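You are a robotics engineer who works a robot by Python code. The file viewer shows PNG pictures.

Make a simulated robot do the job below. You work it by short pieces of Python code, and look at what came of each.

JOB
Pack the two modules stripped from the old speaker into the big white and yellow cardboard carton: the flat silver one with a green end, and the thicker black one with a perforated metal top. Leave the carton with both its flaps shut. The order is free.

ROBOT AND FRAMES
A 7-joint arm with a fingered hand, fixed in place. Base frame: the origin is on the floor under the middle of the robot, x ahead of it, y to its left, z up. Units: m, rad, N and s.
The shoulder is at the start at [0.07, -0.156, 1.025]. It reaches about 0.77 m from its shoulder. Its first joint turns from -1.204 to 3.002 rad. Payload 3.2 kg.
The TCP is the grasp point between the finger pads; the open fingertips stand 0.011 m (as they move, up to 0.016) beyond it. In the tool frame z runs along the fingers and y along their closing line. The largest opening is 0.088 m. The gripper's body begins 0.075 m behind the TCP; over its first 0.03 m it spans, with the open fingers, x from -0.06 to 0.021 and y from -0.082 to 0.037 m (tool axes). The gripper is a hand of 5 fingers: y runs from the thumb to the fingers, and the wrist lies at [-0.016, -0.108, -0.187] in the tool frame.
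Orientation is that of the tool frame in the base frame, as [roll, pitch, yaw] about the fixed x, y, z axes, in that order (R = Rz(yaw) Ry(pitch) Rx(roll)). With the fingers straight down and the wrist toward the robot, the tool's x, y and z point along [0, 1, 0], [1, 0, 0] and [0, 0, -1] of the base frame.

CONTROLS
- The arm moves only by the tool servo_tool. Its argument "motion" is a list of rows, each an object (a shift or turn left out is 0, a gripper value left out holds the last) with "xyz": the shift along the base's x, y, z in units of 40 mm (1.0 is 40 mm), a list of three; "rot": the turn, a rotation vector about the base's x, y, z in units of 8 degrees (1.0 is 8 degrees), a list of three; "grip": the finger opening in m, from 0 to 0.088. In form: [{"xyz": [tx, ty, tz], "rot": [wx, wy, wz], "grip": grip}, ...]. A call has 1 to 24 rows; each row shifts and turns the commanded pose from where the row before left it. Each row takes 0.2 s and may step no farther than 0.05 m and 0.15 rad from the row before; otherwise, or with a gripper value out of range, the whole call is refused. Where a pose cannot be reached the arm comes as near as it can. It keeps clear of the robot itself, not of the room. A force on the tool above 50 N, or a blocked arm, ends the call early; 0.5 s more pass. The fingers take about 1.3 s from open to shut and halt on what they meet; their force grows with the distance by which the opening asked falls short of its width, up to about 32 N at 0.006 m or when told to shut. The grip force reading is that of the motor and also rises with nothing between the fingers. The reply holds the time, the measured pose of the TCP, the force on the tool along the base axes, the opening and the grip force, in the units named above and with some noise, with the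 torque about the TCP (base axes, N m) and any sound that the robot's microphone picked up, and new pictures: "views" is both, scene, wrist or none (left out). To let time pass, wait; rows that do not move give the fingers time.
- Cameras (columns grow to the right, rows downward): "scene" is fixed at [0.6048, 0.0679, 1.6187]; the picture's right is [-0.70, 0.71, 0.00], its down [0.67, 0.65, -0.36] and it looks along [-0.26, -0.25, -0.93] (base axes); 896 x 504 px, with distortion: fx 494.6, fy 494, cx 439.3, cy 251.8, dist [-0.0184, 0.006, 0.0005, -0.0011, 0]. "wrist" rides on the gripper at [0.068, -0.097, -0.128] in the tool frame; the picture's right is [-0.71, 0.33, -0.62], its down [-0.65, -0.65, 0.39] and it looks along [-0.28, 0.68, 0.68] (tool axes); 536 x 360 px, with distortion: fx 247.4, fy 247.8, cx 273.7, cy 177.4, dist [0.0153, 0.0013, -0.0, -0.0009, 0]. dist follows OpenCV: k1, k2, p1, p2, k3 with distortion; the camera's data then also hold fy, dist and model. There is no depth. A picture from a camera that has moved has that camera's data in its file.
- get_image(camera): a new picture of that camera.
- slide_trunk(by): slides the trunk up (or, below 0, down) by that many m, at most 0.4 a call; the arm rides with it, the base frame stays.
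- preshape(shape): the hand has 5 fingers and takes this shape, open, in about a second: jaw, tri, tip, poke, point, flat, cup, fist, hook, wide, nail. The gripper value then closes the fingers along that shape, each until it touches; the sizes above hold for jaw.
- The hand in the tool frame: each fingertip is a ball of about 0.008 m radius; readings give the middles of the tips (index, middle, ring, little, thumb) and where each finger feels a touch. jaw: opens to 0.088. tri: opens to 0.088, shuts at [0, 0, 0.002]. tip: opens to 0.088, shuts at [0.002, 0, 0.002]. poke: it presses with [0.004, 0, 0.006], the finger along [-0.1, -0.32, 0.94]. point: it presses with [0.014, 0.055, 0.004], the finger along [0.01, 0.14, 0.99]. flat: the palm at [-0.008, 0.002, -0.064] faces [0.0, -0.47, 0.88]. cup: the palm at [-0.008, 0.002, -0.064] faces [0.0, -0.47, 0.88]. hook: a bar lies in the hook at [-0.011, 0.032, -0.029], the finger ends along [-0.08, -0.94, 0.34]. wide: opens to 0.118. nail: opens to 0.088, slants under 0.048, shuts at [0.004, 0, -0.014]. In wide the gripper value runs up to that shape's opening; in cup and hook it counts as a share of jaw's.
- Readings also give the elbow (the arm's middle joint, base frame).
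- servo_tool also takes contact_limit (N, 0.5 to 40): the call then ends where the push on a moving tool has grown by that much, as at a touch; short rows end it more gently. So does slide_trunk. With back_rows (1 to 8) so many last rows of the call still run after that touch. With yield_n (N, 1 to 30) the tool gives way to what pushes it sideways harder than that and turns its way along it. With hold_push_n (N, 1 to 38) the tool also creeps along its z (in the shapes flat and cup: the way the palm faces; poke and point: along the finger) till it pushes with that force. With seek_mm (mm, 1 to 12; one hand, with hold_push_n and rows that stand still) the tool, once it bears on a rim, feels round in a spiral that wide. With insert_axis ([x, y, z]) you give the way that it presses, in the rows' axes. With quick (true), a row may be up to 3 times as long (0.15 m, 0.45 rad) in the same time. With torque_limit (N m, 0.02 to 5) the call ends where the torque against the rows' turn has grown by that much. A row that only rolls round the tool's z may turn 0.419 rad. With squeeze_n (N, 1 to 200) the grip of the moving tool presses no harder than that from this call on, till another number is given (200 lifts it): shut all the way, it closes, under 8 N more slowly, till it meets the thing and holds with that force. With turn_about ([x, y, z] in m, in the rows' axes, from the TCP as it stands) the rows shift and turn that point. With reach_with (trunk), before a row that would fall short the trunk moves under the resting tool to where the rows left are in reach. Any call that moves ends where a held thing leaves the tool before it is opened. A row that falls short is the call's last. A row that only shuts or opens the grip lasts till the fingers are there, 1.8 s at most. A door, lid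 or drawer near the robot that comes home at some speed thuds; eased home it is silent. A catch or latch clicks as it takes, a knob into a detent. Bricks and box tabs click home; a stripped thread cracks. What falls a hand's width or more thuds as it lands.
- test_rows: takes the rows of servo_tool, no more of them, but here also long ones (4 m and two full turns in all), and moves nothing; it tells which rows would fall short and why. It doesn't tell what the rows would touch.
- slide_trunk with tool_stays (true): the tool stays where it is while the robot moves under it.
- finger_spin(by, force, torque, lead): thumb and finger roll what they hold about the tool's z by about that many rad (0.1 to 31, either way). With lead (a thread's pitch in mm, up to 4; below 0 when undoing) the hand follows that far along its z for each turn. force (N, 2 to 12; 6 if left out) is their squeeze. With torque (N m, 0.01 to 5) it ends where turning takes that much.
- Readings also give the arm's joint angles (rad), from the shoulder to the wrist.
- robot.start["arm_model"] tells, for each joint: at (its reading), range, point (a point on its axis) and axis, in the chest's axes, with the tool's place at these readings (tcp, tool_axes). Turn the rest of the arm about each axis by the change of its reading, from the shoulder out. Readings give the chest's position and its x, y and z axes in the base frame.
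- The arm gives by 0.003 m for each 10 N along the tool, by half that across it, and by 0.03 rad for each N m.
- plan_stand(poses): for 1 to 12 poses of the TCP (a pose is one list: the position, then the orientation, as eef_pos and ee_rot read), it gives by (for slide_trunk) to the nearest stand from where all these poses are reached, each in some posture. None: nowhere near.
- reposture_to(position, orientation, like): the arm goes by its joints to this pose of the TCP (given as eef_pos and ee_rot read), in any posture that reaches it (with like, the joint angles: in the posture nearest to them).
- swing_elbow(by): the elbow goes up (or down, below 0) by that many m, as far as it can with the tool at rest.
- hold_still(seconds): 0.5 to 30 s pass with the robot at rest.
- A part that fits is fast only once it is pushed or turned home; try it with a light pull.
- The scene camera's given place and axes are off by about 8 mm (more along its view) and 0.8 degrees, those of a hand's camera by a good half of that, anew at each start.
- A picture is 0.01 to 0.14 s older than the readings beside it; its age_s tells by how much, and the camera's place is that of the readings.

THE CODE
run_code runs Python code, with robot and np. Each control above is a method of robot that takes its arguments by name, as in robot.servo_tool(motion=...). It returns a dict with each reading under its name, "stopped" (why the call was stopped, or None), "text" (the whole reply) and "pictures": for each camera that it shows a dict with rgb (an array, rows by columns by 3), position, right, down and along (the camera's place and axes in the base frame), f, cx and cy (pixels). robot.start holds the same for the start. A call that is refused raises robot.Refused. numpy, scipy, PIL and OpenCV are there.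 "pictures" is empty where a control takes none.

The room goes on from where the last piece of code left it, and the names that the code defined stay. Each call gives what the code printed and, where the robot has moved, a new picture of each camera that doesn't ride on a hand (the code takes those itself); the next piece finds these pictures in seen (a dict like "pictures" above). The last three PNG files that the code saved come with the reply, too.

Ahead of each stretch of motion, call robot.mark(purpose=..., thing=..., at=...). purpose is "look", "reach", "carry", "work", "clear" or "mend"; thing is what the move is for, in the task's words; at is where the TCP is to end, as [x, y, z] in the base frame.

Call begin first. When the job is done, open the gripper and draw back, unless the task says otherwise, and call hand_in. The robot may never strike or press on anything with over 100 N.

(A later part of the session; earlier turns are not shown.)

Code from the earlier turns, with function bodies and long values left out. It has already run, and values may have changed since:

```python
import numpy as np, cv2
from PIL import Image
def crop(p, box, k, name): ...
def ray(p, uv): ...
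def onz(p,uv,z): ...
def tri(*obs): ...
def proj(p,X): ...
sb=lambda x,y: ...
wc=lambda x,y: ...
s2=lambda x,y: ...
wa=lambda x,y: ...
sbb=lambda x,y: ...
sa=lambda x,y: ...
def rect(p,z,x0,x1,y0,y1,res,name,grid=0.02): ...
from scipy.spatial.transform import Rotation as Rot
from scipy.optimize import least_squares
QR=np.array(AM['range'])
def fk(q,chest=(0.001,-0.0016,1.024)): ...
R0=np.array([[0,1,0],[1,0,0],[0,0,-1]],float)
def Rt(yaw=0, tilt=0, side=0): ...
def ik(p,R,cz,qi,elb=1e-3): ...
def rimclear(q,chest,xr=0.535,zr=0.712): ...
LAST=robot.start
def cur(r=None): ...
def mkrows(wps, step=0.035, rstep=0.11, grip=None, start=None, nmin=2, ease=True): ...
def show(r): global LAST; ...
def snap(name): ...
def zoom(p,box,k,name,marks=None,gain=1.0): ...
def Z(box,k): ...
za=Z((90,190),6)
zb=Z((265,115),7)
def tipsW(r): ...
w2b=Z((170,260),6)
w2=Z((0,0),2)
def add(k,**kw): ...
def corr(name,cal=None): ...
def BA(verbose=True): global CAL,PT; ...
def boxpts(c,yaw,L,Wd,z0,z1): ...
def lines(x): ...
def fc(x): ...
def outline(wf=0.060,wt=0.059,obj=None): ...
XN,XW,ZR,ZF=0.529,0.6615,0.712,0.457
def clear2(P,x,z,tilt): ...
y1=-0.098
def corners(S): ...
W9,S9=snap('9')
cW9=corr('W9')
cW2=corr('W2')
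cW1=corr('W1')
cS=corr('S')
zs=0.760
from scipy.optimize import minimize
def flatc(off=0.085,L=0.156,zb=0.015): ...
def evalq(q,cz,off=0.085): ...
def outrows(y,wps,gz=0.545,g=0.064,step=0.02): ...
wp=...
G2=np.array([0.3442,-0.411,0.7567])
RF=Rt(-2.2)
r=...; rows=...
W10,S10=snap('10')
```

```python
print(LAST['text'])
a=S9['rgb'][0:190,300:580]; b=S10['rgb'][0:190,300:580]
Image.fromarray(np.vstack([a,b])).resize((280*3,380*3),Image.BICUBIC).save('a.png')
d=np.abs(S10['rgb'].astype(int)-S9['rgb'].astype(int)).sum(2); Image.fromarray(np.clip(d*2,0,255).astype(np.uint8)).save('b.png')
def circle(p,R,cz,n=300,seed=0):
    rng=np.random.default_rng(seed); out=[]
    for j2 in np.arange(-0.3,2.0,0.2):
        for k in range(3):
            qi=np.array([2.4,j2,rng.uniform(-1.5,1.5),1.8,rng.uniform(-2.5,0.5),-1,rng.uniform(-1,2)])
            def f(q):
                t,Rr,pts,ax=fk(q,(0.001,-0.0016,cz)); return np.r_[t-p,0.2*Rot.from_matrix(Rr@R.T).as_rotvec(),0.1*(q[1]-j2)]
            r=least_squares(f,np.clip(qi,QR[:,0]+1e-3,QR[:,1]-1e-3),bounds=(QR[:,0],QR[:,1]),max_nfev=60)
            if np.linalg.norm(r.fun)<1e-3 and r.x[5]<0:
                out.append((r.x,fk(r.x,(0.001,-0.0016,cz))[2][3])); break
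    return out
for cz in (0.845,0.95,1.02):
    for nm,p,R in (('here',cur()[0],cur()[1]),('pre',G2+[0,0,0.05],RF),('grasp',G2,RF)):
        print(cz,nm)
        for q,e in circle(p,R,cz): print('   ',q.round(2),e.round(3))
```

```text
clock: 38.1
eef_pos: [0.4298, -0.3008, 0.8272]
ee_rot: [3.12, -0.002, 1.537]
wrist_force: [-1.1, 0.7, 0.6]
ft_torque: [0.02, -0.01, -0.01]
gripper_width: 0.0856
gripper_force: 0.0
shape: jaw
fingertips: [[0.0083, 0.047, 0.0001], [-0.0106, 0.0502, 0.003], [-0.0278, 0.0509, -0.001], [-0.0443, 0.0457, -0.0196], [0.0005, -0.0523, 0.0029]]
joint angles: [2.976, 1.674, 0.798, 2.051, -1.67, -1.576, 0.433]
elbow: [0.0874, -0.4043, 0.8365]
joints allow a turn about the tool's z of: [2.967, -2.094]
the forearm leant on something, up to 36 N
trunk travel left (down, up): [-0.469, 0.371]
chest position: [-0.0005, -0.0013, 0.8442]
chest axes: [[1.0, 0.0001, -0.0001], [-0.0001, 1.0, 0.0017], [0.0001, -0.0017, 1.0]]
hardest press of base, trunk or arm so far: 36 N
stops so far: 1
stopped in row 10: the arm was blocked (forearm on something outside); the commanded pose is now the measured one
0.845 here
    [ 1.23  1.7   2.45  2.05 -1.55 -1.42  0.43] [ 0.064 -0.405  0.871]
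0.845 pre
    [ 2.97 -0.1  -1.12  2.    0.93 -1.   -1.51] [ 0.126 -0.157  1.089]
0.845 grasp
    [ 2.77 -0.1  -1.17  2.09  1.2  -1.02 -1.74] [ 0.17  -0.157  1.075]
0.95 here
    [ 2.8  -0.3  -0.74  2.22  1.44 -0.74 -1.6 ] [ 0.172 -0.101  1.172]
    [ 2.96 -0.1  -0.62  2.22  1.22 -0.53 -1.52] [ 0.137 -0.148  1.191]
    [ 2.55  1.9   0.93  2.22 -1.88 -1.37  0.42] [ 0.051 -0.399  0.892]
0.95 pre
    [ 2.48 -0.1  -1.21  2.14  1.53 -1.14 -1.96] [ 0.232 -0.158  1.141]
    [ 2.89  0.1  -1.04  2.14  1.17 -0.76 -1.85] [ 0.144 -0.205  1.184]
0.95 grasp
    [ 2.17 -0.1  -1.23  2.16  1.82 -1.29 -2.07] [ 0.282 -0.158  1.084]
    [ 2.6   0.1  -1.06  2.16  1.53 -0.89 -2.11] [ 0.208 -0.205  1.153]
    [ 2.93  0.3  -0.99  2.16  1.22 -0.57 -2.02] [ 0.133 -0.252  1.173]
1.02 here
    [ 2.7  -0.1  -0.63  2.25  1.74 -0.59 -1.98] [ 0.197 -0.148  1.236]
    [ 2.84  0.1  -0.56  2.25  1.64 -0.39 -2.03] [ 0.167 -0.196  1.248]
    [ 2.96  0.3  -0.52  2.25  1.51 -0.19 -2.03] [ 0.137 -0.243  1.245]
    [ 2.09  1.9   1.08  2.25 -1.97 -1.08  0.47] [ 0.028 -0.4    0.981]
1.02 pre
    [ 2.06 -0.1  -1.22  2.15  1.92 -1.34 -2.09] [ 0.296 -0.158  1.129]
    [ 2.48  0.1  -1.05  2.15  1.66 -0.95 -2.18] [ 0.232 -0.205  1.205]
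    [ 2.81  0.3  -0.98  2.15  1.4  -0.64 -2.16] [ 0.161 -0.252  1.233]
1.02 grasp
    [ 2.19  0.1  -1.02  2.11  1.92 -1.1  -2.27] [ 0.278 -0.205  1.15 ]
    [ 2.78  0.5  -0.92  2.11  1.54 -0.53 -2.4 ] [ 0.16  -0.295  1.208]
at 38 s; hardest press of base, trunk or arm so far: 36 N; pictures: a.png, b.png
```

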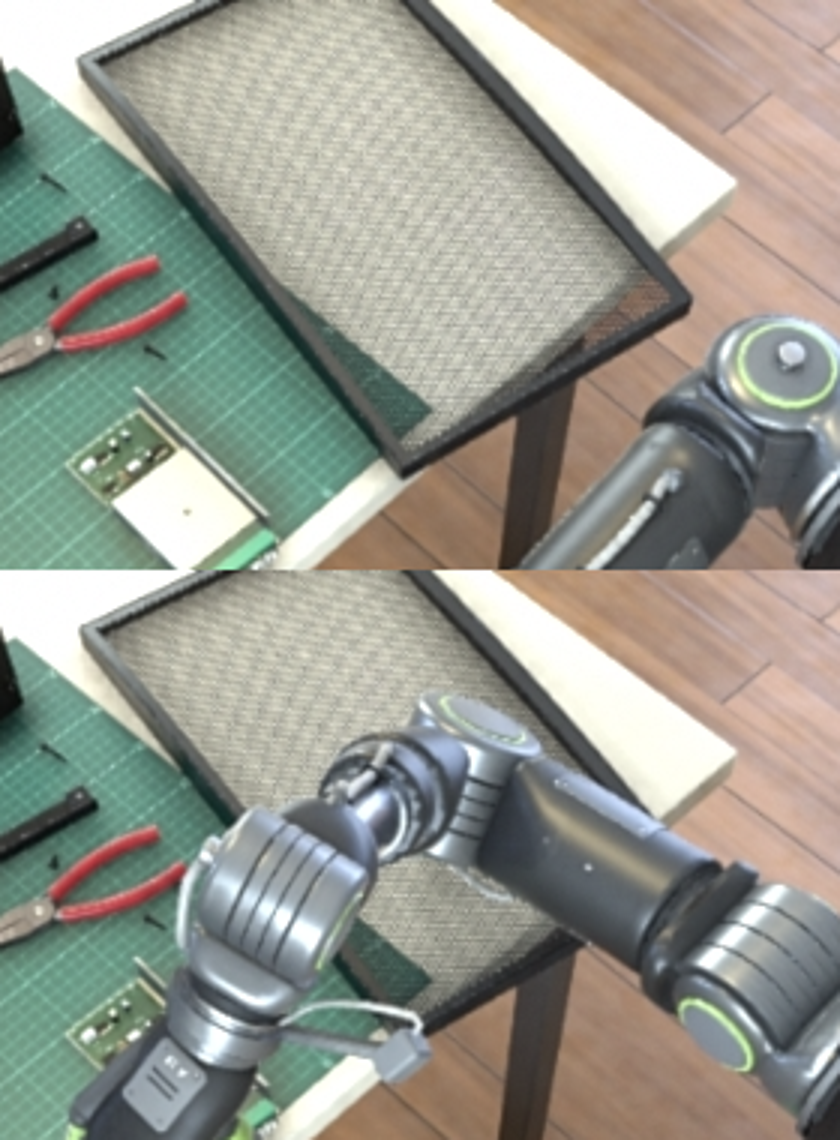

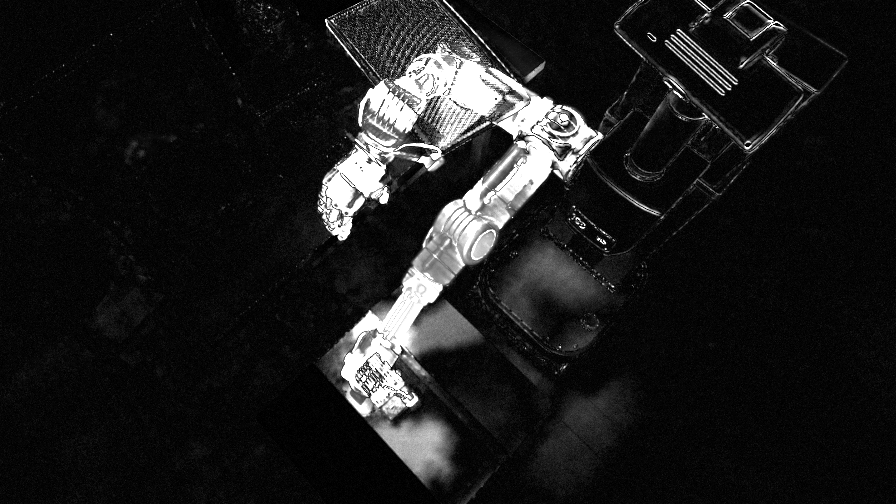

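```python
def family(p,R,cz,qi,dirs=(1,-1),n=60,ds=0.06):
    # follow the self-motion from qi (limits ignored), both ways
    ch=(0.001,-0.0016,cz)
    def err(q):
        t,Rr,pts,ax=fk(q,ch); return np.r_[p-t,Rot.from_matrix(R@Rr.T).as_rotvec()],np.vstack([np.cross(ax,t-pts).T,ax.T])
    def solve(q):
        for _ in range(60):
            e,J=err(q)
            if np.linalg.norm(e)<1e-5: break
            dq=J.T@np.linalg.solve(J@J.T+1e-5*np.eye(6),e); q=q+dq*min(1,0.2/np.abs(dq).max())
        return q,J
    qs,J=solve(np.array(qi,float)); out={0:qs}
    for sgn in dirs:
        q=qs.copy(); v=np.linalg.svd(J)[2][-1]*sgn
        for i in range(1,n):
            q,J2=solve(q+v*ds*3); v2=np.linalg.svd(J2)[2][-1]; v=v2*np.sign(v2@v); out[sgn*i]=q
    return [out[k] for k in sorted(out)]
def inlim(q,m=0): return bool(np.all(q>QR[:,0]+m)&np.all(q<QR[:,1]-m))
qn=np.array(LAST['joint angles'])
for cz in (0.97,1.02,1.08):
    for nm,p in (('pre',G2+[0,0,0.05]),('grasp',G2)):
        print(cz,nm)
        for qi in (qn,np.array([2.6,0.1,-1.06,2.16,-1.6,0.89,1.0])):
            F=[q for q in family(p,RF,cz,qi,n=30) if inlim(q)]
            for q in F[::3]: print('   ',q.round(2),fk(q,(0,0,cz))[2][3].round(3))
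            print('   --')
```

```text
-
    [ 2.93  0.19 -1.01  2.15 -1.98  0.67  1.24] [ 0.135 -0.224  1.202]
    [ 2.63  0.02 -1.1   2.15 -1.69  0.94  1.14] [ 0.201 -0.185  1.181]
    [ 2.31 -0.12 -1.25  2.15 -1.46  1.24  1.13] [ 0.261 -0.152  1.132]
    [ 1.96 -0.2  -1.43  2.15 -1.25  1.53  1.2 ] [ 0.301 -0.133  1.062]
    [ 1.62 -0.21 -1.62  2.15 -1.02  1.79  1.32] [ 0.318 -0.129  0.984]
    [ 1.29 -0.17 -1.8   2.15 -0.75  2.    1.5 ] [ 0.311 -0.14   0.908]
    [-0.15  0.58 -2.14  2.15  0.97  1.84  2.86] [ 0.055 -0.31   0.775]
   --
0.97 grasp
    [ 2.66  2.55  1.    2.15 -2.06 -1.52 -0.25] [-0.006 -0.314  0.793]
    [ 2.29  2.38  1.12  2.15 -1.87 -1.27 -0.14] [-0.045 -0.344  0.854]
    [ 1.9   2.28  1.3   2.15 -1.71 -1.03 -0.08] [-0.062 -0.361  0.918]
    [ 1.49  2.24  1.52  2.15 -1.55 -0.81 -0.07] [-0.062 -0.367  0.98 ]
    [ 1.09  2.25  1.75  2.15 -1.36 -0.6  -0.1 ] [-0.048 -0.365  1.037]
    [ 0.75  2.32  1.92  2.15 -1.09 -0.41 -0.24] [-0.025 -0.355  1.087]
    [ 0.52  2.39  2.03  2.15 -0.72 -0.29 -0.51] [-0.001 -0.344  1.119]
    [ 0.38  2.44  2.08  2.15 -0.33 -0.24 -0.84] [ 0.018 -0.334  1.137]
    [ 0.27  2.49  2.11  2.15  0.07 -0.23 -1.19] [ 0.035 -0.325  1.15 ]
    [ 0.16  2.54  2.14  2.15  0.47 -0.25 -1.53] [ 0.053 -0.315  1.162]
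   --
    [ 2.96  0.4  -0.97  2.15 -1.92  0.49  1.05] [ 0.124 -0.273  1.184]
    [ 2.68  0.22 -1.    2.15 -1.63  0.76  0.96] [ 0.189 -0.232  1.176]
    [ 2.36  0.03 -1.09  2.15 -1.41  1.07  0.98] [ 0.253 -0.188  1.137]
    [ 2.03 -0.11 -1.24  2.15 -1.2   1.37  1.07] [ 0.298 -0.154  1.072]
    [ 1.68 -0.2  -1.42  2.15 -0.99  1.63  1.2 ] [ 0.317 -0.134  0.994]
    [ 1.35 -0.22 -1.61  2.15 -0.74  1.84  1.39] [ 0.312 -0.129  0.916]
    [ 1.03 -0.18 -1.78  2.15 -0.46  1.99  1.62] [ 0.286 -0.138  0.847]
    [ 0.01  0.3  -2.16  2.15  0.7   1.87  2.61] [ 0.087 -0.251  0.74 ]
    [-0.3   0.49 -2.16  2.15  0.96  1.66  2.81] [ 0.023 -0.293  0.768]
   --
1.02 pre
    [ 2.66  2.55  1.    2.15 -2.06 -1.52 -0.25] [-0.006 -0.314  0.843]
    [ 2.29  2.38  1.12  2.15 -1.87 -1.27 -0.14] [-0.045 -0.344  0.904]
    [ 1.9   2.28  1.3   2.15 -1.71 -1.03 -0.08] [-0.062 -0.361  0.968]
    [ 1.49  2.24  1.52  2.15 -1.55 -0.81 -0.07] [-0.062 -0.367  1.03 ]
    [ 1.09  2.25  1.75  2.15 -1.36 -0.6  -0.1 ] [-0.048 -0.365  1.087]
    [ 0.75  2.32  1.92  2.15 -1.09 -0.41 -0.24] [-0.025 -0.355  1.137]
    [ 0.52  2.39  2.03  2.15 -0.72 -0.29 -0.51] [-0.001 -0.344  1.169]
    [ 0.38  2.44  2.08  2.15 -0.33 -0.24 -0.84] [ 0.018 -0.334  1.187]
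    [ 0.27  2.49  2.11  2.15  0.07 -0.23 -1.19] [ 0.035 -0.325  1.2  ]
    [ 0.16  2.54  2.14  2.15  0.47 -0.25 -1.53] [ 0.053 -0.315  1.212]
   --
    [ 2.96  0.4  -0.97  2.15 -1.92  0.49  1.05] [ 0.124 -0.273  1.234]
    [ 2.68  0.22 -1.    2.15 -1.63  0.76  0.96] [ 0.189 -0.232  1.226]
    [ 2.36  0.03 -1.09  2.15 -1.41  1.07  0.98] [ 0.253 -0.188  1.187]
    [ 2.03 -0.11 -1.24  2.15 -1.2   1.37  1.07] [ 0.298 -0.154  1.122]
    [ 1.68 -0.2  -1.42  2.15 -0.99  1.63  1.2 ] [ 0.317 -0.134  1.044]
    [ 1.35 -0.22 -1.61  2.15 -0.74  1.84  1.39] [ 0.312 -0.129  0.966]
    [ 1.03 -0.18 -1.78  2.15 -0.46  1.99  1.62] [ 0.286 -0.138  0.897]
    [ 0.01  0.3  -2.16  2.15  0.7   1.87  2.61] [ 0.087 -0.251  0.79 ]
    [-0.3   0.49 -2.16  2.15  0.96  1.66  2.81] [ 0.023 -0.293  0.818]
   --
1.02 grasp
    [ 2.48  2.55  0.94  2.11 -2.04 -1.29 -0.26] [-0.036 -0.313  0.858]
    [ 2.12  2.36  1.04  2.11 -1.87 -1.02 -0.14] [-0.059 -0.347  0.926]
    [ 1.72  2.24  1.23  2.11 -1.72 -0.79 -0.07] [-0.06  -0.367  0.991]
    [ 1.31  2.18  1.46  2.11 -1.58 -0.58 -0.05] [-0.047 -0.375  1.048]
    [ 0.91  2.18  1.7   2.11 -1.4  -0.38 -0.08] [-0.023 -0.374  1.097]
    [ 0.59  2.23  1.89  2.11 -1.11 -0.23 -0.25] [ 0.004 -0.368  1.133]
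    [ 0.42  2.27  1.98  2.11 -0.73 -0.15 -0.56] [ 0.022 -0.362  1.152]
    [ 0.33  2.29  2.02  2.11 -0.33 -0.12 -0.92] [ 0.034 -0.358  1.162]
    [ 0.26  2.32  2.05  2.11  0.06 -0.12 -1.28] [ 0.043 -0.354  1.169]
    [ 0.2   2.34  2.08  2.11  0.45 -0.13 -1.64] [ 0.052 -0.35   1.176]
   --
    [-0.51  0.5  -2.22  2.11  1.01  1.4   2.81] [-0.017 -0.294  0.831]
    [-0.2   0.28 -2.2   2.11  0.78  1.64  2.62] [ 0.04  -0.246  0.79 ]
    [ 0.09  0.09 -2.12  2.11  0.51  1.82  2.39] [ 0.107 -0.201  0.778]
    [ 0.38 -0.06 -2.    2.11  0.22  1.92  2.12] [ 0.173 -0.165  0.793]
    [ 0.67 -0.17 -1.84  2.11 -0.09  1.94  1.84] [ 0.231 -0.139  0.83 ]
    [ 0.98 -0.23 -1.66  2.11 -0.38  1.88  1.57] [ 0.277 -0.126  0.885]
    [ 1.31 -0.22 -1.47  2.11 -0.64  1.74  1.33] [ 0.309 -0.127  0.953]
    [ 1.64 -0.16 -1.27  2.11 -0.88  1.55  1.13] [ 0.319 -0.143  1.03 ]
    [ 1.97 -0.02 -1.1   2.11 -1.09  1.3   0.96] [ 0.304 -0.174  1.106]
    [ 2.29  0.16 -0.98  2.11 -1.28  1.01  0.83] [ 0.261 -0.219  1.168]
    [ 2.61  0.38 -0.92  2.11 -1.48  0.7   0.75] [ 0.197 -0.268  1.203]
    [ 2.92  0.59 -0.94  2.11 -1.72  0.41  0.77] [ 0.128 -0.312  1.206]
   --
1.08 pre
    [ 2.47  2.55  0.92  2.1  -2.05 -1.26 -0.27] [-0.038 -0.311  0.918]
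    [ 2.11  2.36  1.01  2.1  -1.88 -0.99 -0.15] [-0.06  -0.347  0.986]
    [ 1.72  2.23  1.2   2.1  -1.74 -0.75 -0.07] [-0.059 -0.368  1.051]
    [ 1.31  2.16  1.43  2.1  -1.6  -0.55 -0.04] [-0.043 -0.376  1.107]
    [ 0.91  2.16  1.68  2.1  -1.43 -0.36 -0.06] [-0.019 -0.377  1.154]
    [ 0.58  2.2   1.87  2.1  -1.14 -0.2  -0.23] [ 0.008 -0.371  1.189]
    [ 0.42  2.24  1.96  2.1  -0.76 -0.13 -0.54] [ 0.025 -0.366  1.207]
    [ 0.33  2.26  2.01  2.1  -0.37 -0.1  -0.9 ] [ 0.035 -0.363  1.215]
    [ 0.27  2.28  2.03  2.1   0.02 -0.1  -1.26] [ 0.043 -0.36   1.221]
    [ 0.21  2.3   2.06  2.1   0.41 -0.1  -1.63] [ 0.051 -0.357  1.227]
   --
    [-0.53  0.49 -2.24  2.1   1.    1.37  2.8 ] [-0.02  -0.292  0.892]
    [-0.22  0.27 -2.21  2.1   0.78  1.61  2.61] [ 0.035 -0.243  0.849]
    [ 0.08  0.07 -2.12  2.1   0.51  1.79  2.37] [ 0.103 -0.197  0.836]
    [ 0.36 -0.08 -1.99  2.1   0.23  1.89  2.11] [ 0.169 -0.161  0.851]
    [ 0.66 -0.18 -1.83  2.1  -0.07  1.91  1.83] [ 0.228 -0.137  0.888]
    [ 0.97 -0.23 -1.64  2.1  -0.36  1.85  1.56] [ 0.276 -0.125  0.942]
    [ 1.3  -0.22 -1.44  2.1  -0.62  1.73  1.32] [ 0.308 -0.127  1.01 ]
    [ 1.63 -0.15 -1.25  2.1  -0.86  1.53  1.11] [ 0.319 -0.145  1.086]
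    [ 1.96 -0.01 -1.08  2.1  -1.07  1.29  0.94] [ 0.305 -0.178  1.162]
    [ 2.27  0.19 -0.96  2.1  -1.26  1.    0.8 ] [ 0.263 -0.224  1.223]
    [ 2.59  0.41 -0.91  2.1  -1.45  0.69  0.71] [ 0.199 -0.275  1.257]
    [ 2.91  0.63 -0.93  2.1  -1.67  0.4   0.7 ] [ 0.129 -0.319  1.259]
   --
1.08 grasp
    [ 2.33  2.49  0.82  2.03 -2.03 -1.01 -0.26] [-0.052 -0.321  0.938]
    [ 1.98  2.27  0.91  2.03 -1.88 -0.75 -0.13] [-0.056 -0.359  1.007]
    [ 1.59  2.13  1.1   2.03 -1.77 -0.53 -0.03] [-0.04  -0.379  1.066]
    [ 1.18  2.05  1.37  2.03 -1.68 -0.35  0.04] [-0.017 -0.388  1.11 ]
    [ 0.76  2.04  1.65  2.03 -1.58 -0.19  0.07] [ 0.011 -0.389  1.146]
    [ 0.43  2.07  1.88  2.03 -1.36 -0.05 -0.04] [ 0.037 -0.386  1.172]
    [ 0.35  2.09  1.93  2.03 -0.97 -0.02 -0.39] [ 0.045 -0.384  1.177]
    [ 0.33  2.09  1.94  2.03 -0.59 -0.02 -0.77] [ 0.047 -0.384  1.179]
    [ 0.31  2.09  1.95  2.03 -0.21 -0.01 -1.15] [ 0.048 -0.383  1.18 ]
    [ 0.3   2.09  1.95  2.03  0.18 -0.01 -1.53] [ 0.049 -0.383  1.181]
   --
    [-0.58  0.46 -2.32  2.03  0.98  1.21  2.75] [-0.031 -0.284  0.891]
    [-0.29  0.22 -2.26  2.03  0.77  1.45  2.55] [ 0.019 -0.23   0.847]
    [ 0.    0.01 -2.13  2.03  0.53  1.63  2.31] [ 0.085 -0.182  0.832]
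    [ 0.3  -0.14 -1.96  2.03  0.26  1.74  2.05] [ 0.153 -0.146  0.845]
    [ 0.61 -0.23 -1.76  2.03 -0.01  1.77  1.78] [ 0.215 -0.125  0.88 ]
    [ 0.92 -0.25 -1.54  2.03 -0.27  1.73  1.52] [ 0.266 -0.12   0.931]
    [ 1.25 -0.21 -1.32  2.03 -0.53  1.63  1.27] [ 0.303 -0.13   0.995]
    [ 1.57 -0.09 -1.12  2.03 -0.76  1.46  1.04] [ 0.319 -0.157  1.067]
    [ 1.87  0.09 -0.96  2.03 -0.96  1.23  0.84] [ 0.308 -0.2    1.138]
    [ 2.17  0.32 -0.85  2.03 -1.14  0.96  0.67] [ 0.269 -0.253  1.194]
    [ 2.47  0.57 -0.81  2.03 -1.3   0.66  0.52] [ 0.207 -0.307  1.223]
    [ 2.81  0.81 -0.87  2.03 -1.45  0.38  0.41] [ 0.137 -0.349  1.222]
   --
at 38 s; hardest press of base, trunk or arm so far: 36 N; pictures: none, as the robot has not moved
```

```python
def ikn(p,R,cz,qi):
    return family(np.array(p,float),R,cz,qi,dirs=(),n=1)[0]
def jpath(qa,qb,cz):
    for s in np.linspace(0,1,9):
        q=qa+(qb-qa)*s; t,R,pts,ax=fk(q,(0,-0.0013,cz))
        print('  %.2f'%s,'tcp',t.round(3),'eul',Rot.from_matrix(R@R0.T).as_euler('yxz',degrees=True).round(0),'wrist',pts[5].round(2),'elbow',pts[3].round(2))
cz=1.02
qb=ikn(G2+[0,0,0.08],RF,cz,[2.7,0.2,-1.0,2.15,-1.7,0.8,1.0]); print(qb.round(2)); jpath(qn,qb,cz)
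qg=ikn(G2,RF,cz,qb); print(qg.round(2))
qc,e=ik(np.array([0.595,0.04,0.79]),Rt(0),cz,np.array([2.0,-0.2,0,1.3,0,-0.3,0.3])); print(qc.round(2),e); jpath(qb,qc,cz)
qc2=ikn([0.595,0.04,0.79],Rt(0),cz,[2.0,-0.1,0.3,1.3,-1.2,-0.4,1.0]); print(qc2.round(2)); jpath(qb,qc2,cz)
```

```text
[ 2.72  0.13 -1.04  2.16 -1.73  0.8   1.08]
  0.00 tcp [ 0.429 -0.3    1.005] eul [-1. -0. -2.] wrist [ 0.32 -0.31  1.19] elbow [ 0.09 -0.41  1.01]
  0.12 tcp [ 0.471 -0.258  0.959] eul [-2. -3.  2.] wrist [ 0.36 -0.27  1.14] elbow [ 0.1  -0.4   1.05]
  0.25 tcp [ 0.49  -0.233  0.898] eul [-1. -3.  6.] wrist [ 0.38 -0.25  1.08] elbow [ 0.11 -0.39  1.09]
  0.38 tcp [ 0.486 -0.23   0.835] eul [ 1. -3.  7.] wrist [ 0.38 -0.25  1.03] elbow [ 0.13 -0.38  1.13]
  0.50 tcp [ 0.465 -0.25   0.784] eul [ 3. -2.  8.] wrist [ 0.37 -0.27  0.98] elbow [ 0.14 -0.35  1.16]
  0.62 tcp [ 0.434 -0.287  0.754] eul [ 5. -1.  6.] wrist [ 0.34 -0.31  0.95] elbow [ 0.15 -0.33  1.18]
  0.75 tcp [ 0.4   -0.333  0.753] eul [ 5. -0.  3.] wrist [ 0.31 -0.35  0.95] elbow [ 0.16 -0.29  1.21]
  0.88 tcp [ 0.368 -0.378  0.781] eul [3. 0. 0.] wrist [ 0.27 -0.4   0.97] elbow [ 0.17 -0.25  1.22]
  1.00 tcp [ 0.343 -0.411  0.837] eul [ 0.  0. -2.] wrist [ 0.23 -0.42  1.02] elbow [ 0.18 -0.21  1.24]
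[ 2.63  0.4  -0.92  2.11 -1.5   0.67  0.75]
[ 2.3  -0.31  0.27  1.42 -0.81 -0.34  1.11] 2.591644066551568e-07
  0.00 tcp [ 0.343 -0.411  0.837] eul [ 0.  0. -2.] wrist [ 0.23 -0.42  1.02] elbow [ 0.18 -0.21  1.24]
  0.12 tcp [ 0.409 -0.41   0.846] eul [-2. -7. -1.] wrist [ 0.3  -0.4   1.03] elbow [ 0.2  -0.2   1.23]
  0.25 tcp [ 0.474 -0.388  0.853] eul [ -4. -12.   0.] wrist [ 0.35 -0.37  1.03] elbow [ 0.21 -0.18  1.22]
  0.38 tcp [ 0.534 -0.346  0.856] eul [ -7. -15.   1.] wrist [ 0.4  -0.32  1.03] elbow [ 0.23 -0.16  1.22]
  0.50 tcp [ 0.581 -0.287  0.852] eul [ -8. -15.   1.] wrist [ 0.45 -0.26  1.02] elbow [ 0.24 -0.14  1.21]
  0.62 tcp [ 0.613 -0.215  0.842] eul [ -9. -13.   1.] wrist [ 0.48 -0.19  1.01] elbow [ 0.25 -0.13  1.19]
  0.75 tcp [ 0.627 -0.133  0.827] eul [ -8. -10.   1.] wrist [ 0.49 -0.12  1.  ] elbow [ 0.25 -0.11  1.18]
  0.88 tcp [ 0.621 -0.047  0.808] eul [-5. -5.  0.] wrist [ 0.5  -0.05  0.98] elbow [ 0.26 -0.09  1.17]
  1.00 tcp [0.594 0.04  0.79 ] eul [-0.  0.  0.] wrist [0.49 0.02 0.98] elbow [ 0.26 -0.07  1.16]
[ 2.26 -0.19  0.39  1.42 -1.11 -0.43  1.28]
  0.00 tcp [ 0.343 -0.411  0.837] eul [ 0.  0. -2.] wrist [ 0.23 -0.42  1.02] elbow [ 0.18 -0.21  1.24]
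  0.12 tcp [ 0.405 -0.404  0.836] eul [ 0. -6.  0.] wrist [ 0.3  -0.4   1.02] elbow [ 0.2  -0.2   1.23]
  0.25 tcp [ 0.467 -0.379  0.835] eul [ -1. -11.   2.] wrist [ 0.36 -0.36  1.02] elbow [ 0.21 -0.19  1.22]
  0.38 tcp [ 0.523 -0.335  0.831] eul [ -2. -13.   3.] wrist [ 0.41 -0.32  1.01] elbow [ 0.23 -0.17  1.21]
  0.50 tcp [ 0.569 -0.275  0.824] eul [ -4. -14.   3.] wrist [ 0.45 -0.26  1.  ] elbow [ 0.24 -0.16  1.2 ]
  0.62 tcp [ 0.601 -0.203  0.814] eul [ -5. -12.   3.] wrist [ 0.48 -0.19  0.99] elbow [ 0.25 -0.14  1.19]
  0.75 tcp [ 0.616 -0.124  0.804] eul [-5. -9.  3.] wrist [ 0.49 -0.12  0.98] elbow [ 0.26 -0.13  1.18]
  0.88 tcp [ 0.613 -0.041  0.796] eul [-4. -5.  2.] wrist [ 0.49 -0.05  0.98] elbow [ 0.27 -0.11  1.17]
  1.00 tcp [0.594 0.04  0.79 ] eul [-0.  0. -0.] wrist [0.49 0.02 0.98] elbow [ 0.27 -0.1   1.15]
at 38 s; hardest press of base, trunk or arm so far: 36 N; pictures: none, as the robot has not moved
```

```python
robot.mark(purpose='mend',thing='elbow off the speaker grille',at=[0.43,-0.30,1.047])
r=show(robot.slide_trunk(by=0.22))
W11,S11=snap('11')
rows=mkrows([(G2+[0.004,0.004,0.10],RF),(G2+[0,0,0.042],RF)],step=0.03)
print(len(rows),robot.test_rows(motion=rows)['text'])
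print(robot.test_rows(motion=mkrows([(G2+[0.004,0.004,0.10],RF),(G2,RF)],step=0.03))['text'])
a=S9['rgb'][0:190,300:580]; b=S11['rgb'][0:190,300:580]
Image.fromarray(np.vstack([a,b])).resize((280*3,380*3),Image.BICUBIC).save('a.png')
```

```text
stopped None | clock 41.7 | eef_pos [0.4302, -0.2994, 1.0465] | ee_rot [3.118, -0.004, 1.537] | wrist_force [-0.5, -0.1, 1.0] | ft_torque [-0.03, 0.0, -0.03] | gripper_width 0.086 | gripper_force 0.1 | joint angles [2.962, 1.67, 0.812, 2.051, -1.667, -1.573, 0.435] | elbow [0.0886, -0.4052, 1.0559] | chest position [0.0011, -0.0017, 1.0635] | 
12 every row is in reach
fingertips at the last pose, as now bent (base frame): [[0.392, -0.405, 0.8], [0.394, -0.424, 0.796], [0.394, -0.442, 0.8], [0.388, -0.459, 0.819], [0.292, -0.41, 0.796]]
every row is in reach
fingertips at the last pose, as now bent (base frame): [[0.392, -0.405, 0.758], [0.394, -0.424, 0.754], [0.394, -0.442, 0.758], [0.388, -0.459, 0.777], [0.292, -0.41, 0.754]]
at 42 s; hardest press of base, trunk or arm so far: 36 N; pictures: scene, a.png
```

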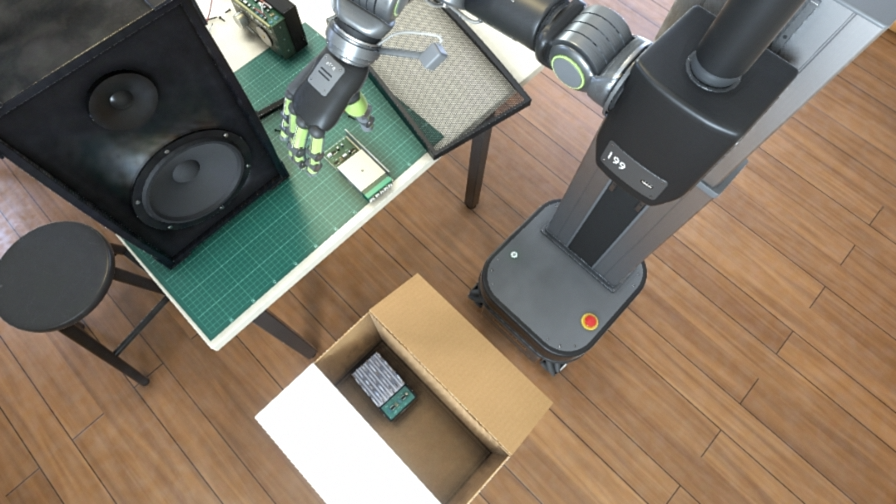

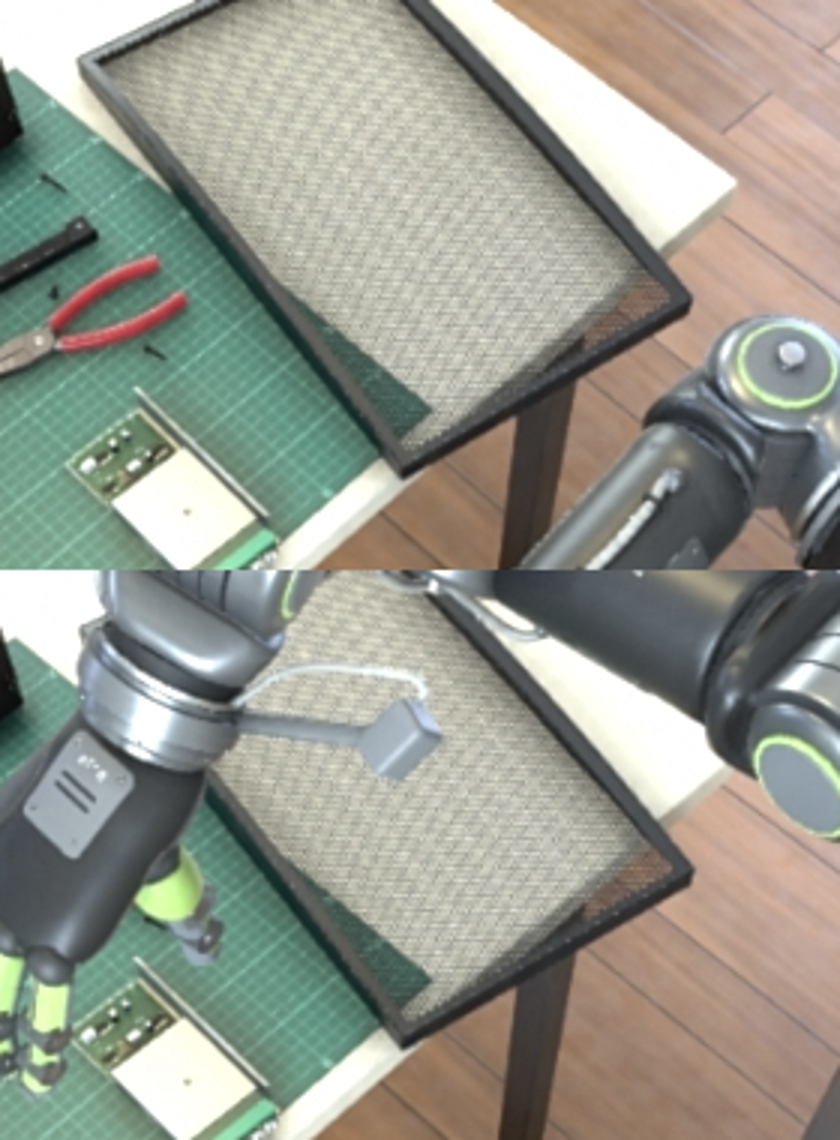

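```python
robot.mark(purpose='reach',thing='flat silver module with the green end',at=G2.tolist())
r=show(robot.servo_tool(motion=mkrows([(G2+[0.004,0.004,0.10],RF),(G2+[0,0,0.042],RF)],step=0.028,grip=0.086)))
W12,S12=snap('12')
def flatpts():
    a=np.radians(-2.2); ex=np.array([np.cos(a),np.sin(a),0]); ey=np.array([-ex[1],ex[0],0]); c=np.array([0.3442,-0.411,0])
    return np.array([c+ex*x+ey*y+[0,0,z] for x,y,z in ((0.0335,0.045,0.76),(0.0335,-0.03,0.76),(-0.030,0.045,0.76),(-0.034,0.053,0.768),(-0.034,-0.085,0.768),(0.0335,0.065,0.76))])
zoom(W12,(100,100,400,360),4,'a.png',marks=np.vstack([proj(corr('W12'),flatpts()),proj(corr('W12'),PT['dot'])]),gain=1.2)
```

```text
stopped None | clock 45.2 | eef_pos [0.3428, -0.4101, 0.8004] | ee_rot [3.139, -0.001, 1.528] | wrist_force [-0.7, 0.3, -0.6] | ft_torque [0.02, 0.02, -0.02] | gripper_width 0.086 | gripper_force 0.0 | joint angles [2.171, 2.388, 1.031, 2.124, -1.897, -1.066, -0.15] | elbow [-0.0572, -0.3424, 0.9565] | chest position [-0.0006, -0.0026, 1.0633] |
at 45 s; hardest press of base, trunk or arm so far: 36 N; pictures: scene, a.png
```

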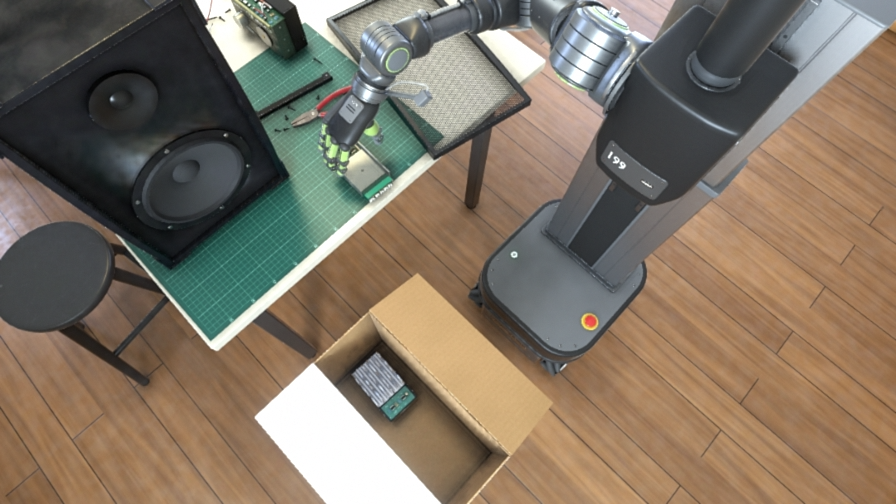

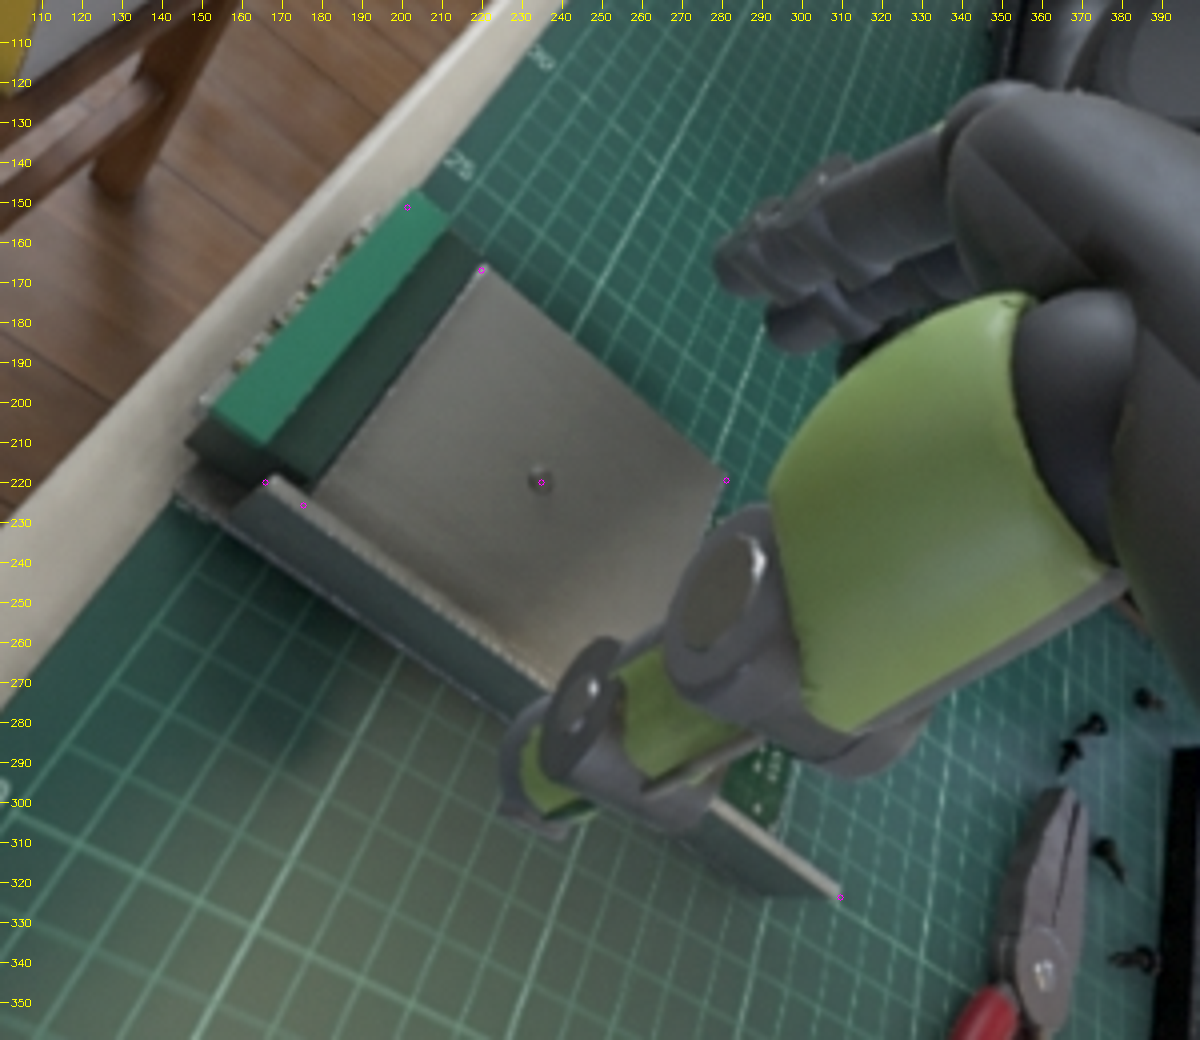

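```python
G2=np.array([0.3445,-0.4105,0.7573])
r=show(robot.servo_tool(motion=mkrows([(G2,RF)],step=0.012,ease=False),contact_limit=4))
if r['stopped'] is None and abs(r['eef_pos'][2]-G2[2])<0.0025:
    r=show(robot.servo_tool(motion=[{'grip':0.0}])); print(r['fingertips'])
W13,S13=snap('13'); zoom(W13,(130,100,400,360),4,'a.png',gain=1.3)
```

```text
stopped None | clock 47.5 | eef_pos [0.3454, -0.4116, 0.7572] | ee_rot [-3.138, 0.006, 1.538] | wrist_force [-0.2, -0.2, -0.4] | ft_torque [-0.02, -0.01, -0.02] | gripper_width 0.086 | gripper_force 0.1 | joint angles [2.117, 2.347, 0.915, 2.059, -1.929, -0.902, -0.157] | elbow [-0.0567, -0.3498, 0.9658] | chest position [-0.0004, -0.0025, 1.0634] | 
stopped None | clock 49.2 | eef_pos [0.3455, -0.4117, 0.7574] | ee_rot [-3.136, 0.006, 1.538] | wrist_force [-0.7, 0.2, -0.6] | ft_torque [-0.04, 0.04, -0.03] | gripper_width 0.0588 | gripper_force 32.2 | joint angles [2.117, 2.346, 0.915, 2.059, -1.929, -0.904, -0.155] | elbow [-0.0567, -0.3498, 0.9658] | chest position [-0.0003, -0.0024, 1.0634] | 
  >> touch: [[0.0093, 0.0325, -0.0027], [-0.0102, 0.0329, 0.0029], [-0.0291, 0.0332, 0.0013], -, [-0.0002, -0.0365, 0.0029]]
[[0.0079, 0.0381, 0.0025], [-0.0098, 0.0381, 0.0033], [-0.0276, 0.0381, 0.0016], [-0.0439, 0.0342, -0.0136], [0.0004, -0.0413, 0.0032]]
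at 49 s; hardest press of base, trunk or arm so far: 36 N; pictures: scene, a.png
```

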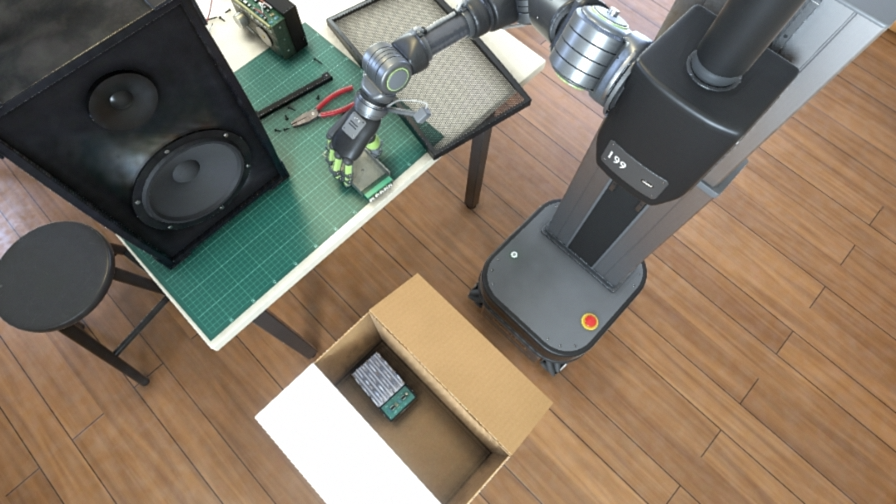

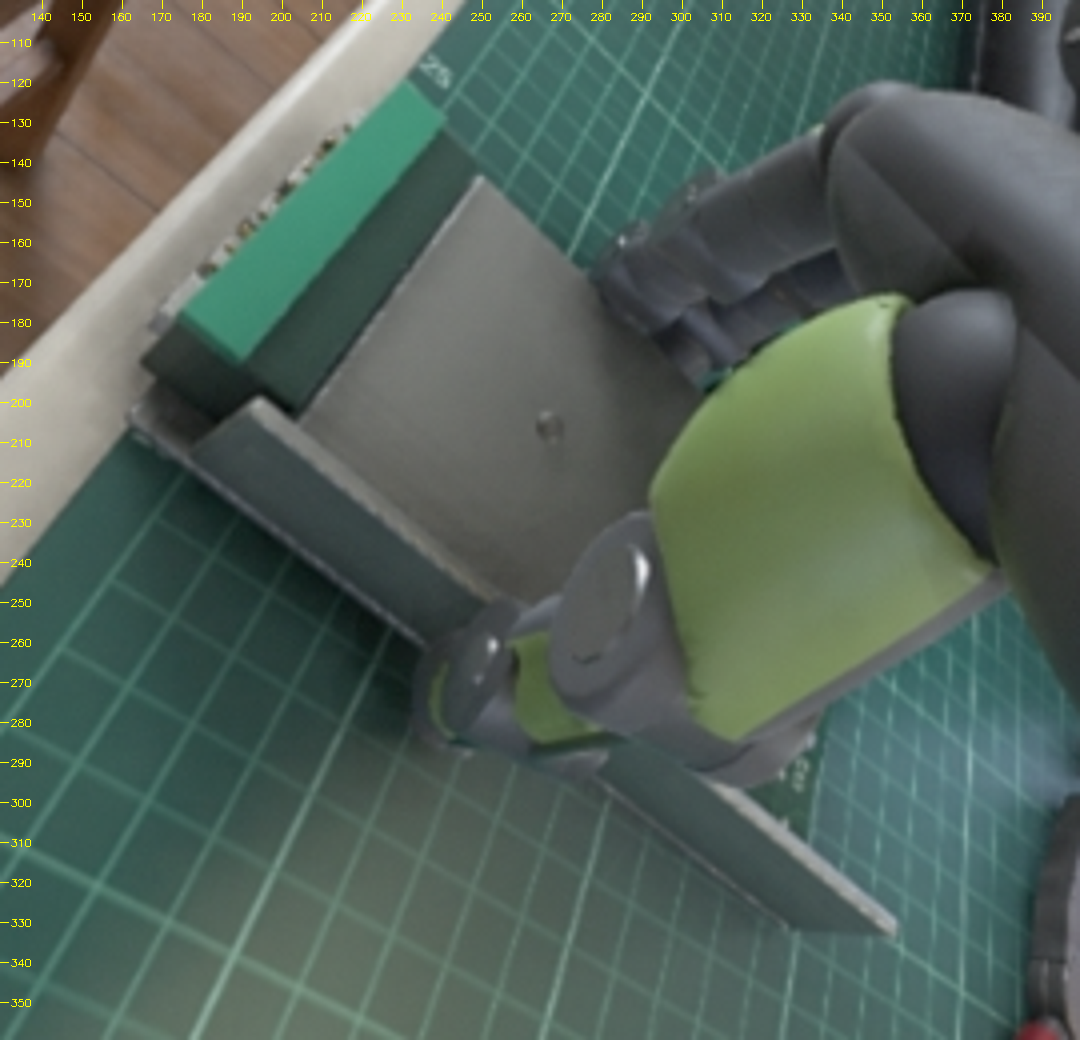

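```python
p,R=cur()
A2=np.array([0.595,0.05,0.905])
rows=mkrows([(p+[0.002,0.004,0.04],R),(p+[0.025,0.06,0.09],R),((0.52,-0.09,0.90),Rt(0)),(A2,Rt(0))],step=0.034)
print(len(rows),robot.test_rows(motion=rows)['text'])
robot.mark(purpose='carry',thing='flat silver module with the green end',at=[0.592,0.052,0.512])
r=show(robot.servo_tool(motion=rows)); print(r['fingertips'])
W14,S14=snap('14'); zoom(W14,(0,0,536,360),2,'a.png',gain=1.3)
p,R=cur(); q,e=ik(p,R,r['chest position'][2],np.array([2.3,-0.3,0.2,1.4,-0.5,-0.5,0.8])); print(q.round(2),e,fk(q,r['chest position'])[2][3])
```

```text
19 every row is in reach
fingertips at the last pose, as now bent (base frame): [[0.633, 0.057, 0.901], [0.633, 0.039, 0.9], [0.633, 0.021, 0.902], [0.629, 0.005, 0.917], [0.554, 0.05, 0.9]]
stopped None | clock 54.1 | eef_pos [0.5967, 0.0501, 0.9022] | ee_rot [3.139, -0.006, 1.565] | wrist_force [0.5, 0.2, -0.9] | ft_torque [0.0, 0.02, -0.02] | gripper_width 0.055 | gripper_force 31.7 | joint angles [1.965, 0.281, 1.134, 1.401, -1.758, -1.038, 1.234] | elbow [0.3056, -0.2013, 1.1482] | chest position [0.0008, -0.0009, 1.0631] | 
  >> touch: [[0.008, 0.0327, -0.0027], [-0.0094, 0.0329, 0.0038], [-0.0282, 0.0335, 0.0004], -, [-0.0009, -0.0357, 0.0029]]
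[[0.0079, 0.0381, 0.0025], [-0.0098, 0.0381, 0.0033], [-0.0283, 0.0377, -0.0002], [-0.0442, 0.0329, -0.0145], [-0.001, -0.0413, 0.003]]
[ 2.44 -0.28  0.32  1.4  -0.58 -0.47  0.89] 2.2419560388603828e-07 [ 0.2421 -0.0776  1.2275]
at 54 s; hardest press of base, trunk or arm so far: 36 N; pictures: scene, a.png
```

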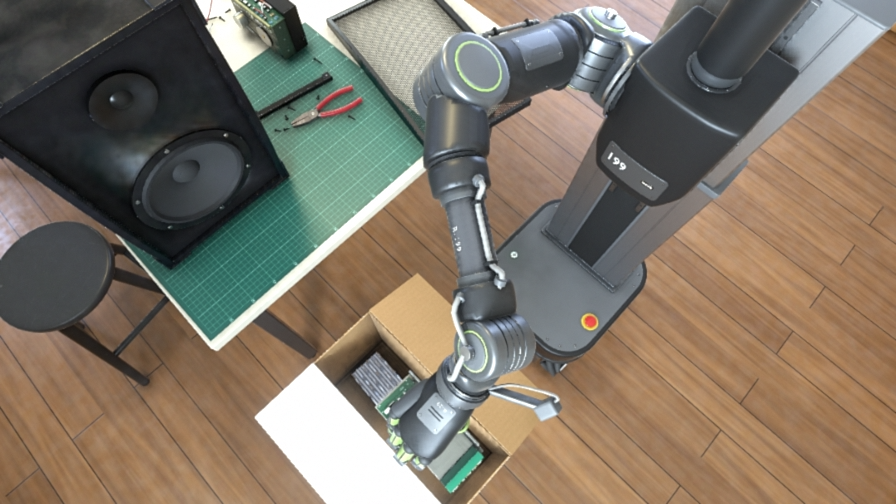

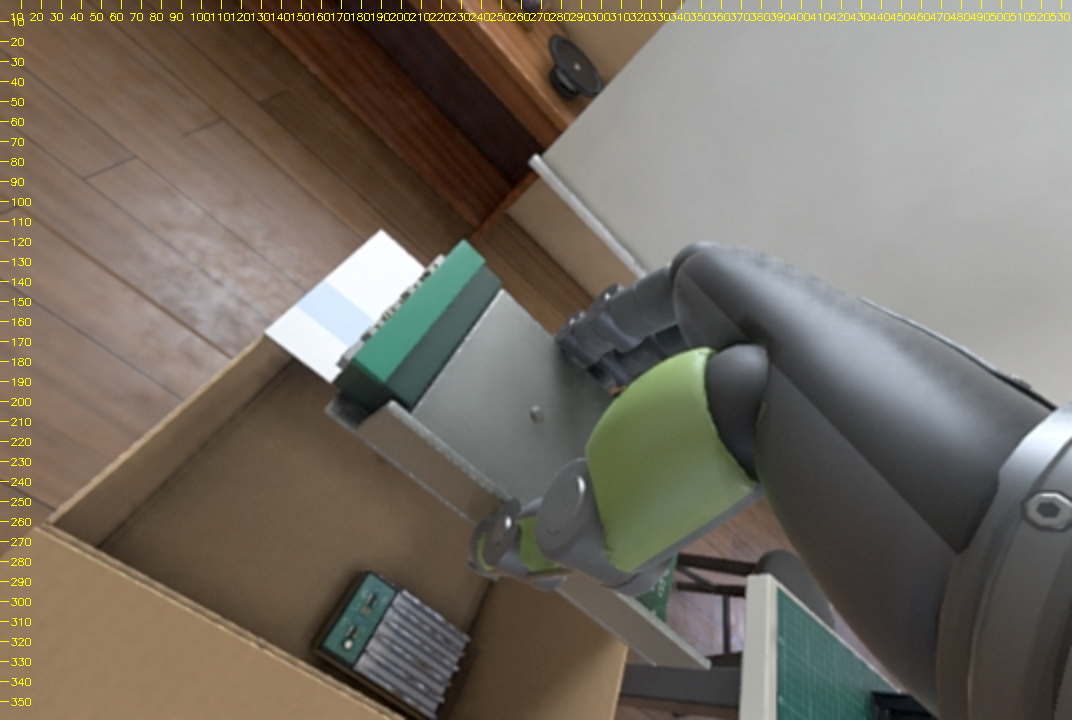

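```python
c14=corr('W14'); print(onz(c14,w2(49,522),0.709),onz(c14,w2(265,331),0.712),onz(c14,w2(381,230),0.712),onz(c14,w2(400,715),0.709))
def sph(c,r):
    u=np.array([[x,y,z] for x in (-1,0,1) for y in (-1,0,1) for z in (-1,0,1) if (x,y,z)!=(0,0,0)],float); u/=np.linalg.norm(u,axis=1)[:,None]; return np.array(c)+r*u
def hand3(wf,wt):
    O=outline(wf,wt); P=[]
    for y,z in O[:48]: P+=[[x,y,z] for x in ((-0.012,0.012) if z>-0.06 else (-0.035,0.015))]
    for y,z in O[48:132]: P+=[[x,y,z] for x in (-0.055,0.02)]
    P=np.vstack([P,sph((0.071,-0.104,-0.135),0.018),sph((-0.016,-0.108,-0.187),0.04)])
    return P
def clear3(P,p,R):
    Q=p+P@R.T; X,Y,Zz=Q.T
    dn=np.where(Zz<ZR,X-XN,np.where(X>XN,np.hypot(X-XN,Zz-ZR),Zz-ZR))
    dz=np.maximum(np.maximum(Zz-ZR-0.001,ZR-0.005-Zz),0)
    df=np.where(X<XW,np.hypot(XW-X,dz),np.where(dz>0.004,dz,XW-X))
    dl=np.where(Zz<ZR+0.01,0.161-Y,1)
    db=np.linalg.norm(np.maximum(np.maximum(np.array([0.563,-0.175,0])-Q,Q-np.array([0.639,-0.04,0.498])),0),axis=1)
    return np.round(1000*np.array([dn.min(),df.min(),dl.min(),db.min(),Zz.min()-0.456]))
FM=np.array([[x,y,z] for x in np.linspace(-0.086,0.073,5) for y in (-0.0365,0,0.033) for z in (0.014,-0.003)])
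H3=np.vstack([hand3(0.054,0.055),FM])
PATH2=[((0.597,0.05,0.70),0,0,0),((0.597,0.05,0.662),0,0,0),((0.600,0.05,0.64),4,0,0),((0.602,0.05,0.62),10,2,0),((0.603,0.05,0.60),15,5,-1),((0.604,0.052,0.58),21,9,-3),((0.602,0.054,0.555),26,13,-5),((0.597,0.055,0.535),30,16,-7),((0.594,0.055,0.516),32,17,-8)]
for p,tl,sd,yw in PATH2:
    R=Rt(yw,tl,sd); q,e=ik(np.array(p),R,0.82,np.array([1.8,-0.2,0.1,0.8,0,-0.8,0.3]))
    print(p,tl,sd,yw,'near,far,left,black,floor',clear3(H3,np.array(p),R),round(e,4),q.round(2),[np.round(v,3).tolist() for v in rimclear(q,(0.001,-0.0016,0.82),0.528,0.711)])
```

```text
[0.5293 0.1648 0.709 ] [0.6632 0.1665 0.712 ] [0.7951 0.1669 0.712 ] [ 0.5291 -0.0327  0.709 ]
(0.597, 0.05, 0.7) 0 0 0 near,far,left,black,floor [ 13.  10.  38. 188. 230.] 0.0 [ 2.51 -0.26  0.34  1.36 -0.49 -0.56  0.77] [0.18, 0.0, 0.18, 26.618, [0.489, 0.034, 0.887]]
(0.597, 0.05, 0.662) 0 0 0 near,far,left,black,floor [ 13.  10.  38. 150. 192.] 0.0 [ 2.45 -0.28  0.32  1.39 -0.57 -0.48  0.86] [0.143, 0.0, 0.143, 31.934, [0.489, 0.034, 0.849]]
(0.6, 0.05, 0.64) 4 0 0 near,far,left,black,floor [ 16.  11.  38. 126. 168.] 0.0 [ 2.36 -0.3   0.29  1.29 -0.45 -0.53  0.74] [0.125, 0.0, 0.125, 31.452, [0.505, 0.034, 0.834]]
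(0.602, 0.05, 0.62) 10 2 0 near,far,left,black,floor [ 18.  15.  37. 100. 141.] 0.0 [ 2.25 -0.3   0.23  1.16 -0.24 -0.62  0.56] [0.111, 0.0, 0.111, 29.497, [0.528, 0.027, 0.822]]
(0.603, 0.05, 0.6) 15 5 -1 near,far,left,black,floor [ 18.  15.  37.  73. 115.] 0.0 [ 2.14 -0.3   0.19  1.04 -0.09 -0.69  0.44] [0.097, 0.0, 0.097, 28.354, [0.547, 0.017, 0.806]]
(0.604, 0.052, 0.58) 21 9 -3 near,far,left,black,floor [22. 21. 34. 45. 86.] 0.0 [ 2.01 -0.29  0.13  0.87  0.06 -0.8   0.35] [0.087, 0.0, 0.087, 26.026, [0.568, 0.005, 0.788]]
(0.602, 0.054, 0.555) 26 13 -5 near,far,left,black,floor [21. 30. 32. 18. 53.] 0.0 [ 1.87 -0.27  0.08  0.73  0.18 -0.88  0.29] [0.068, 0.026, 0.073, 25.146, [0.581, -0.009, 0.761]]
(0.597, 0.055, 0.535) 30 16 -7 near,far,left,black,floor [17. 31. 31. 13. 28.] 0.0 [ 1.77 -0.25  0.05  0.63  0.26 -0.93  0.26] [0.05, 0.044, 0.066, 24.997, [0.588, -0.019, 0.738]]
(0.594, 0.055, 0.516) 32 17 -8 near,far,left,black,floor [15. 35. 31. 13.  7.] 0.0 [ 1.67 -0.25  0.03  0.53  0.29 -0.96  0.26] [0.032, 0.056, 0.063, 24.582, [0.591, -0.024, 0.717]]
at 54 s; hardest press of base, trunk or arm so far: 36 N; pictures: none, as the robot has not moved
```

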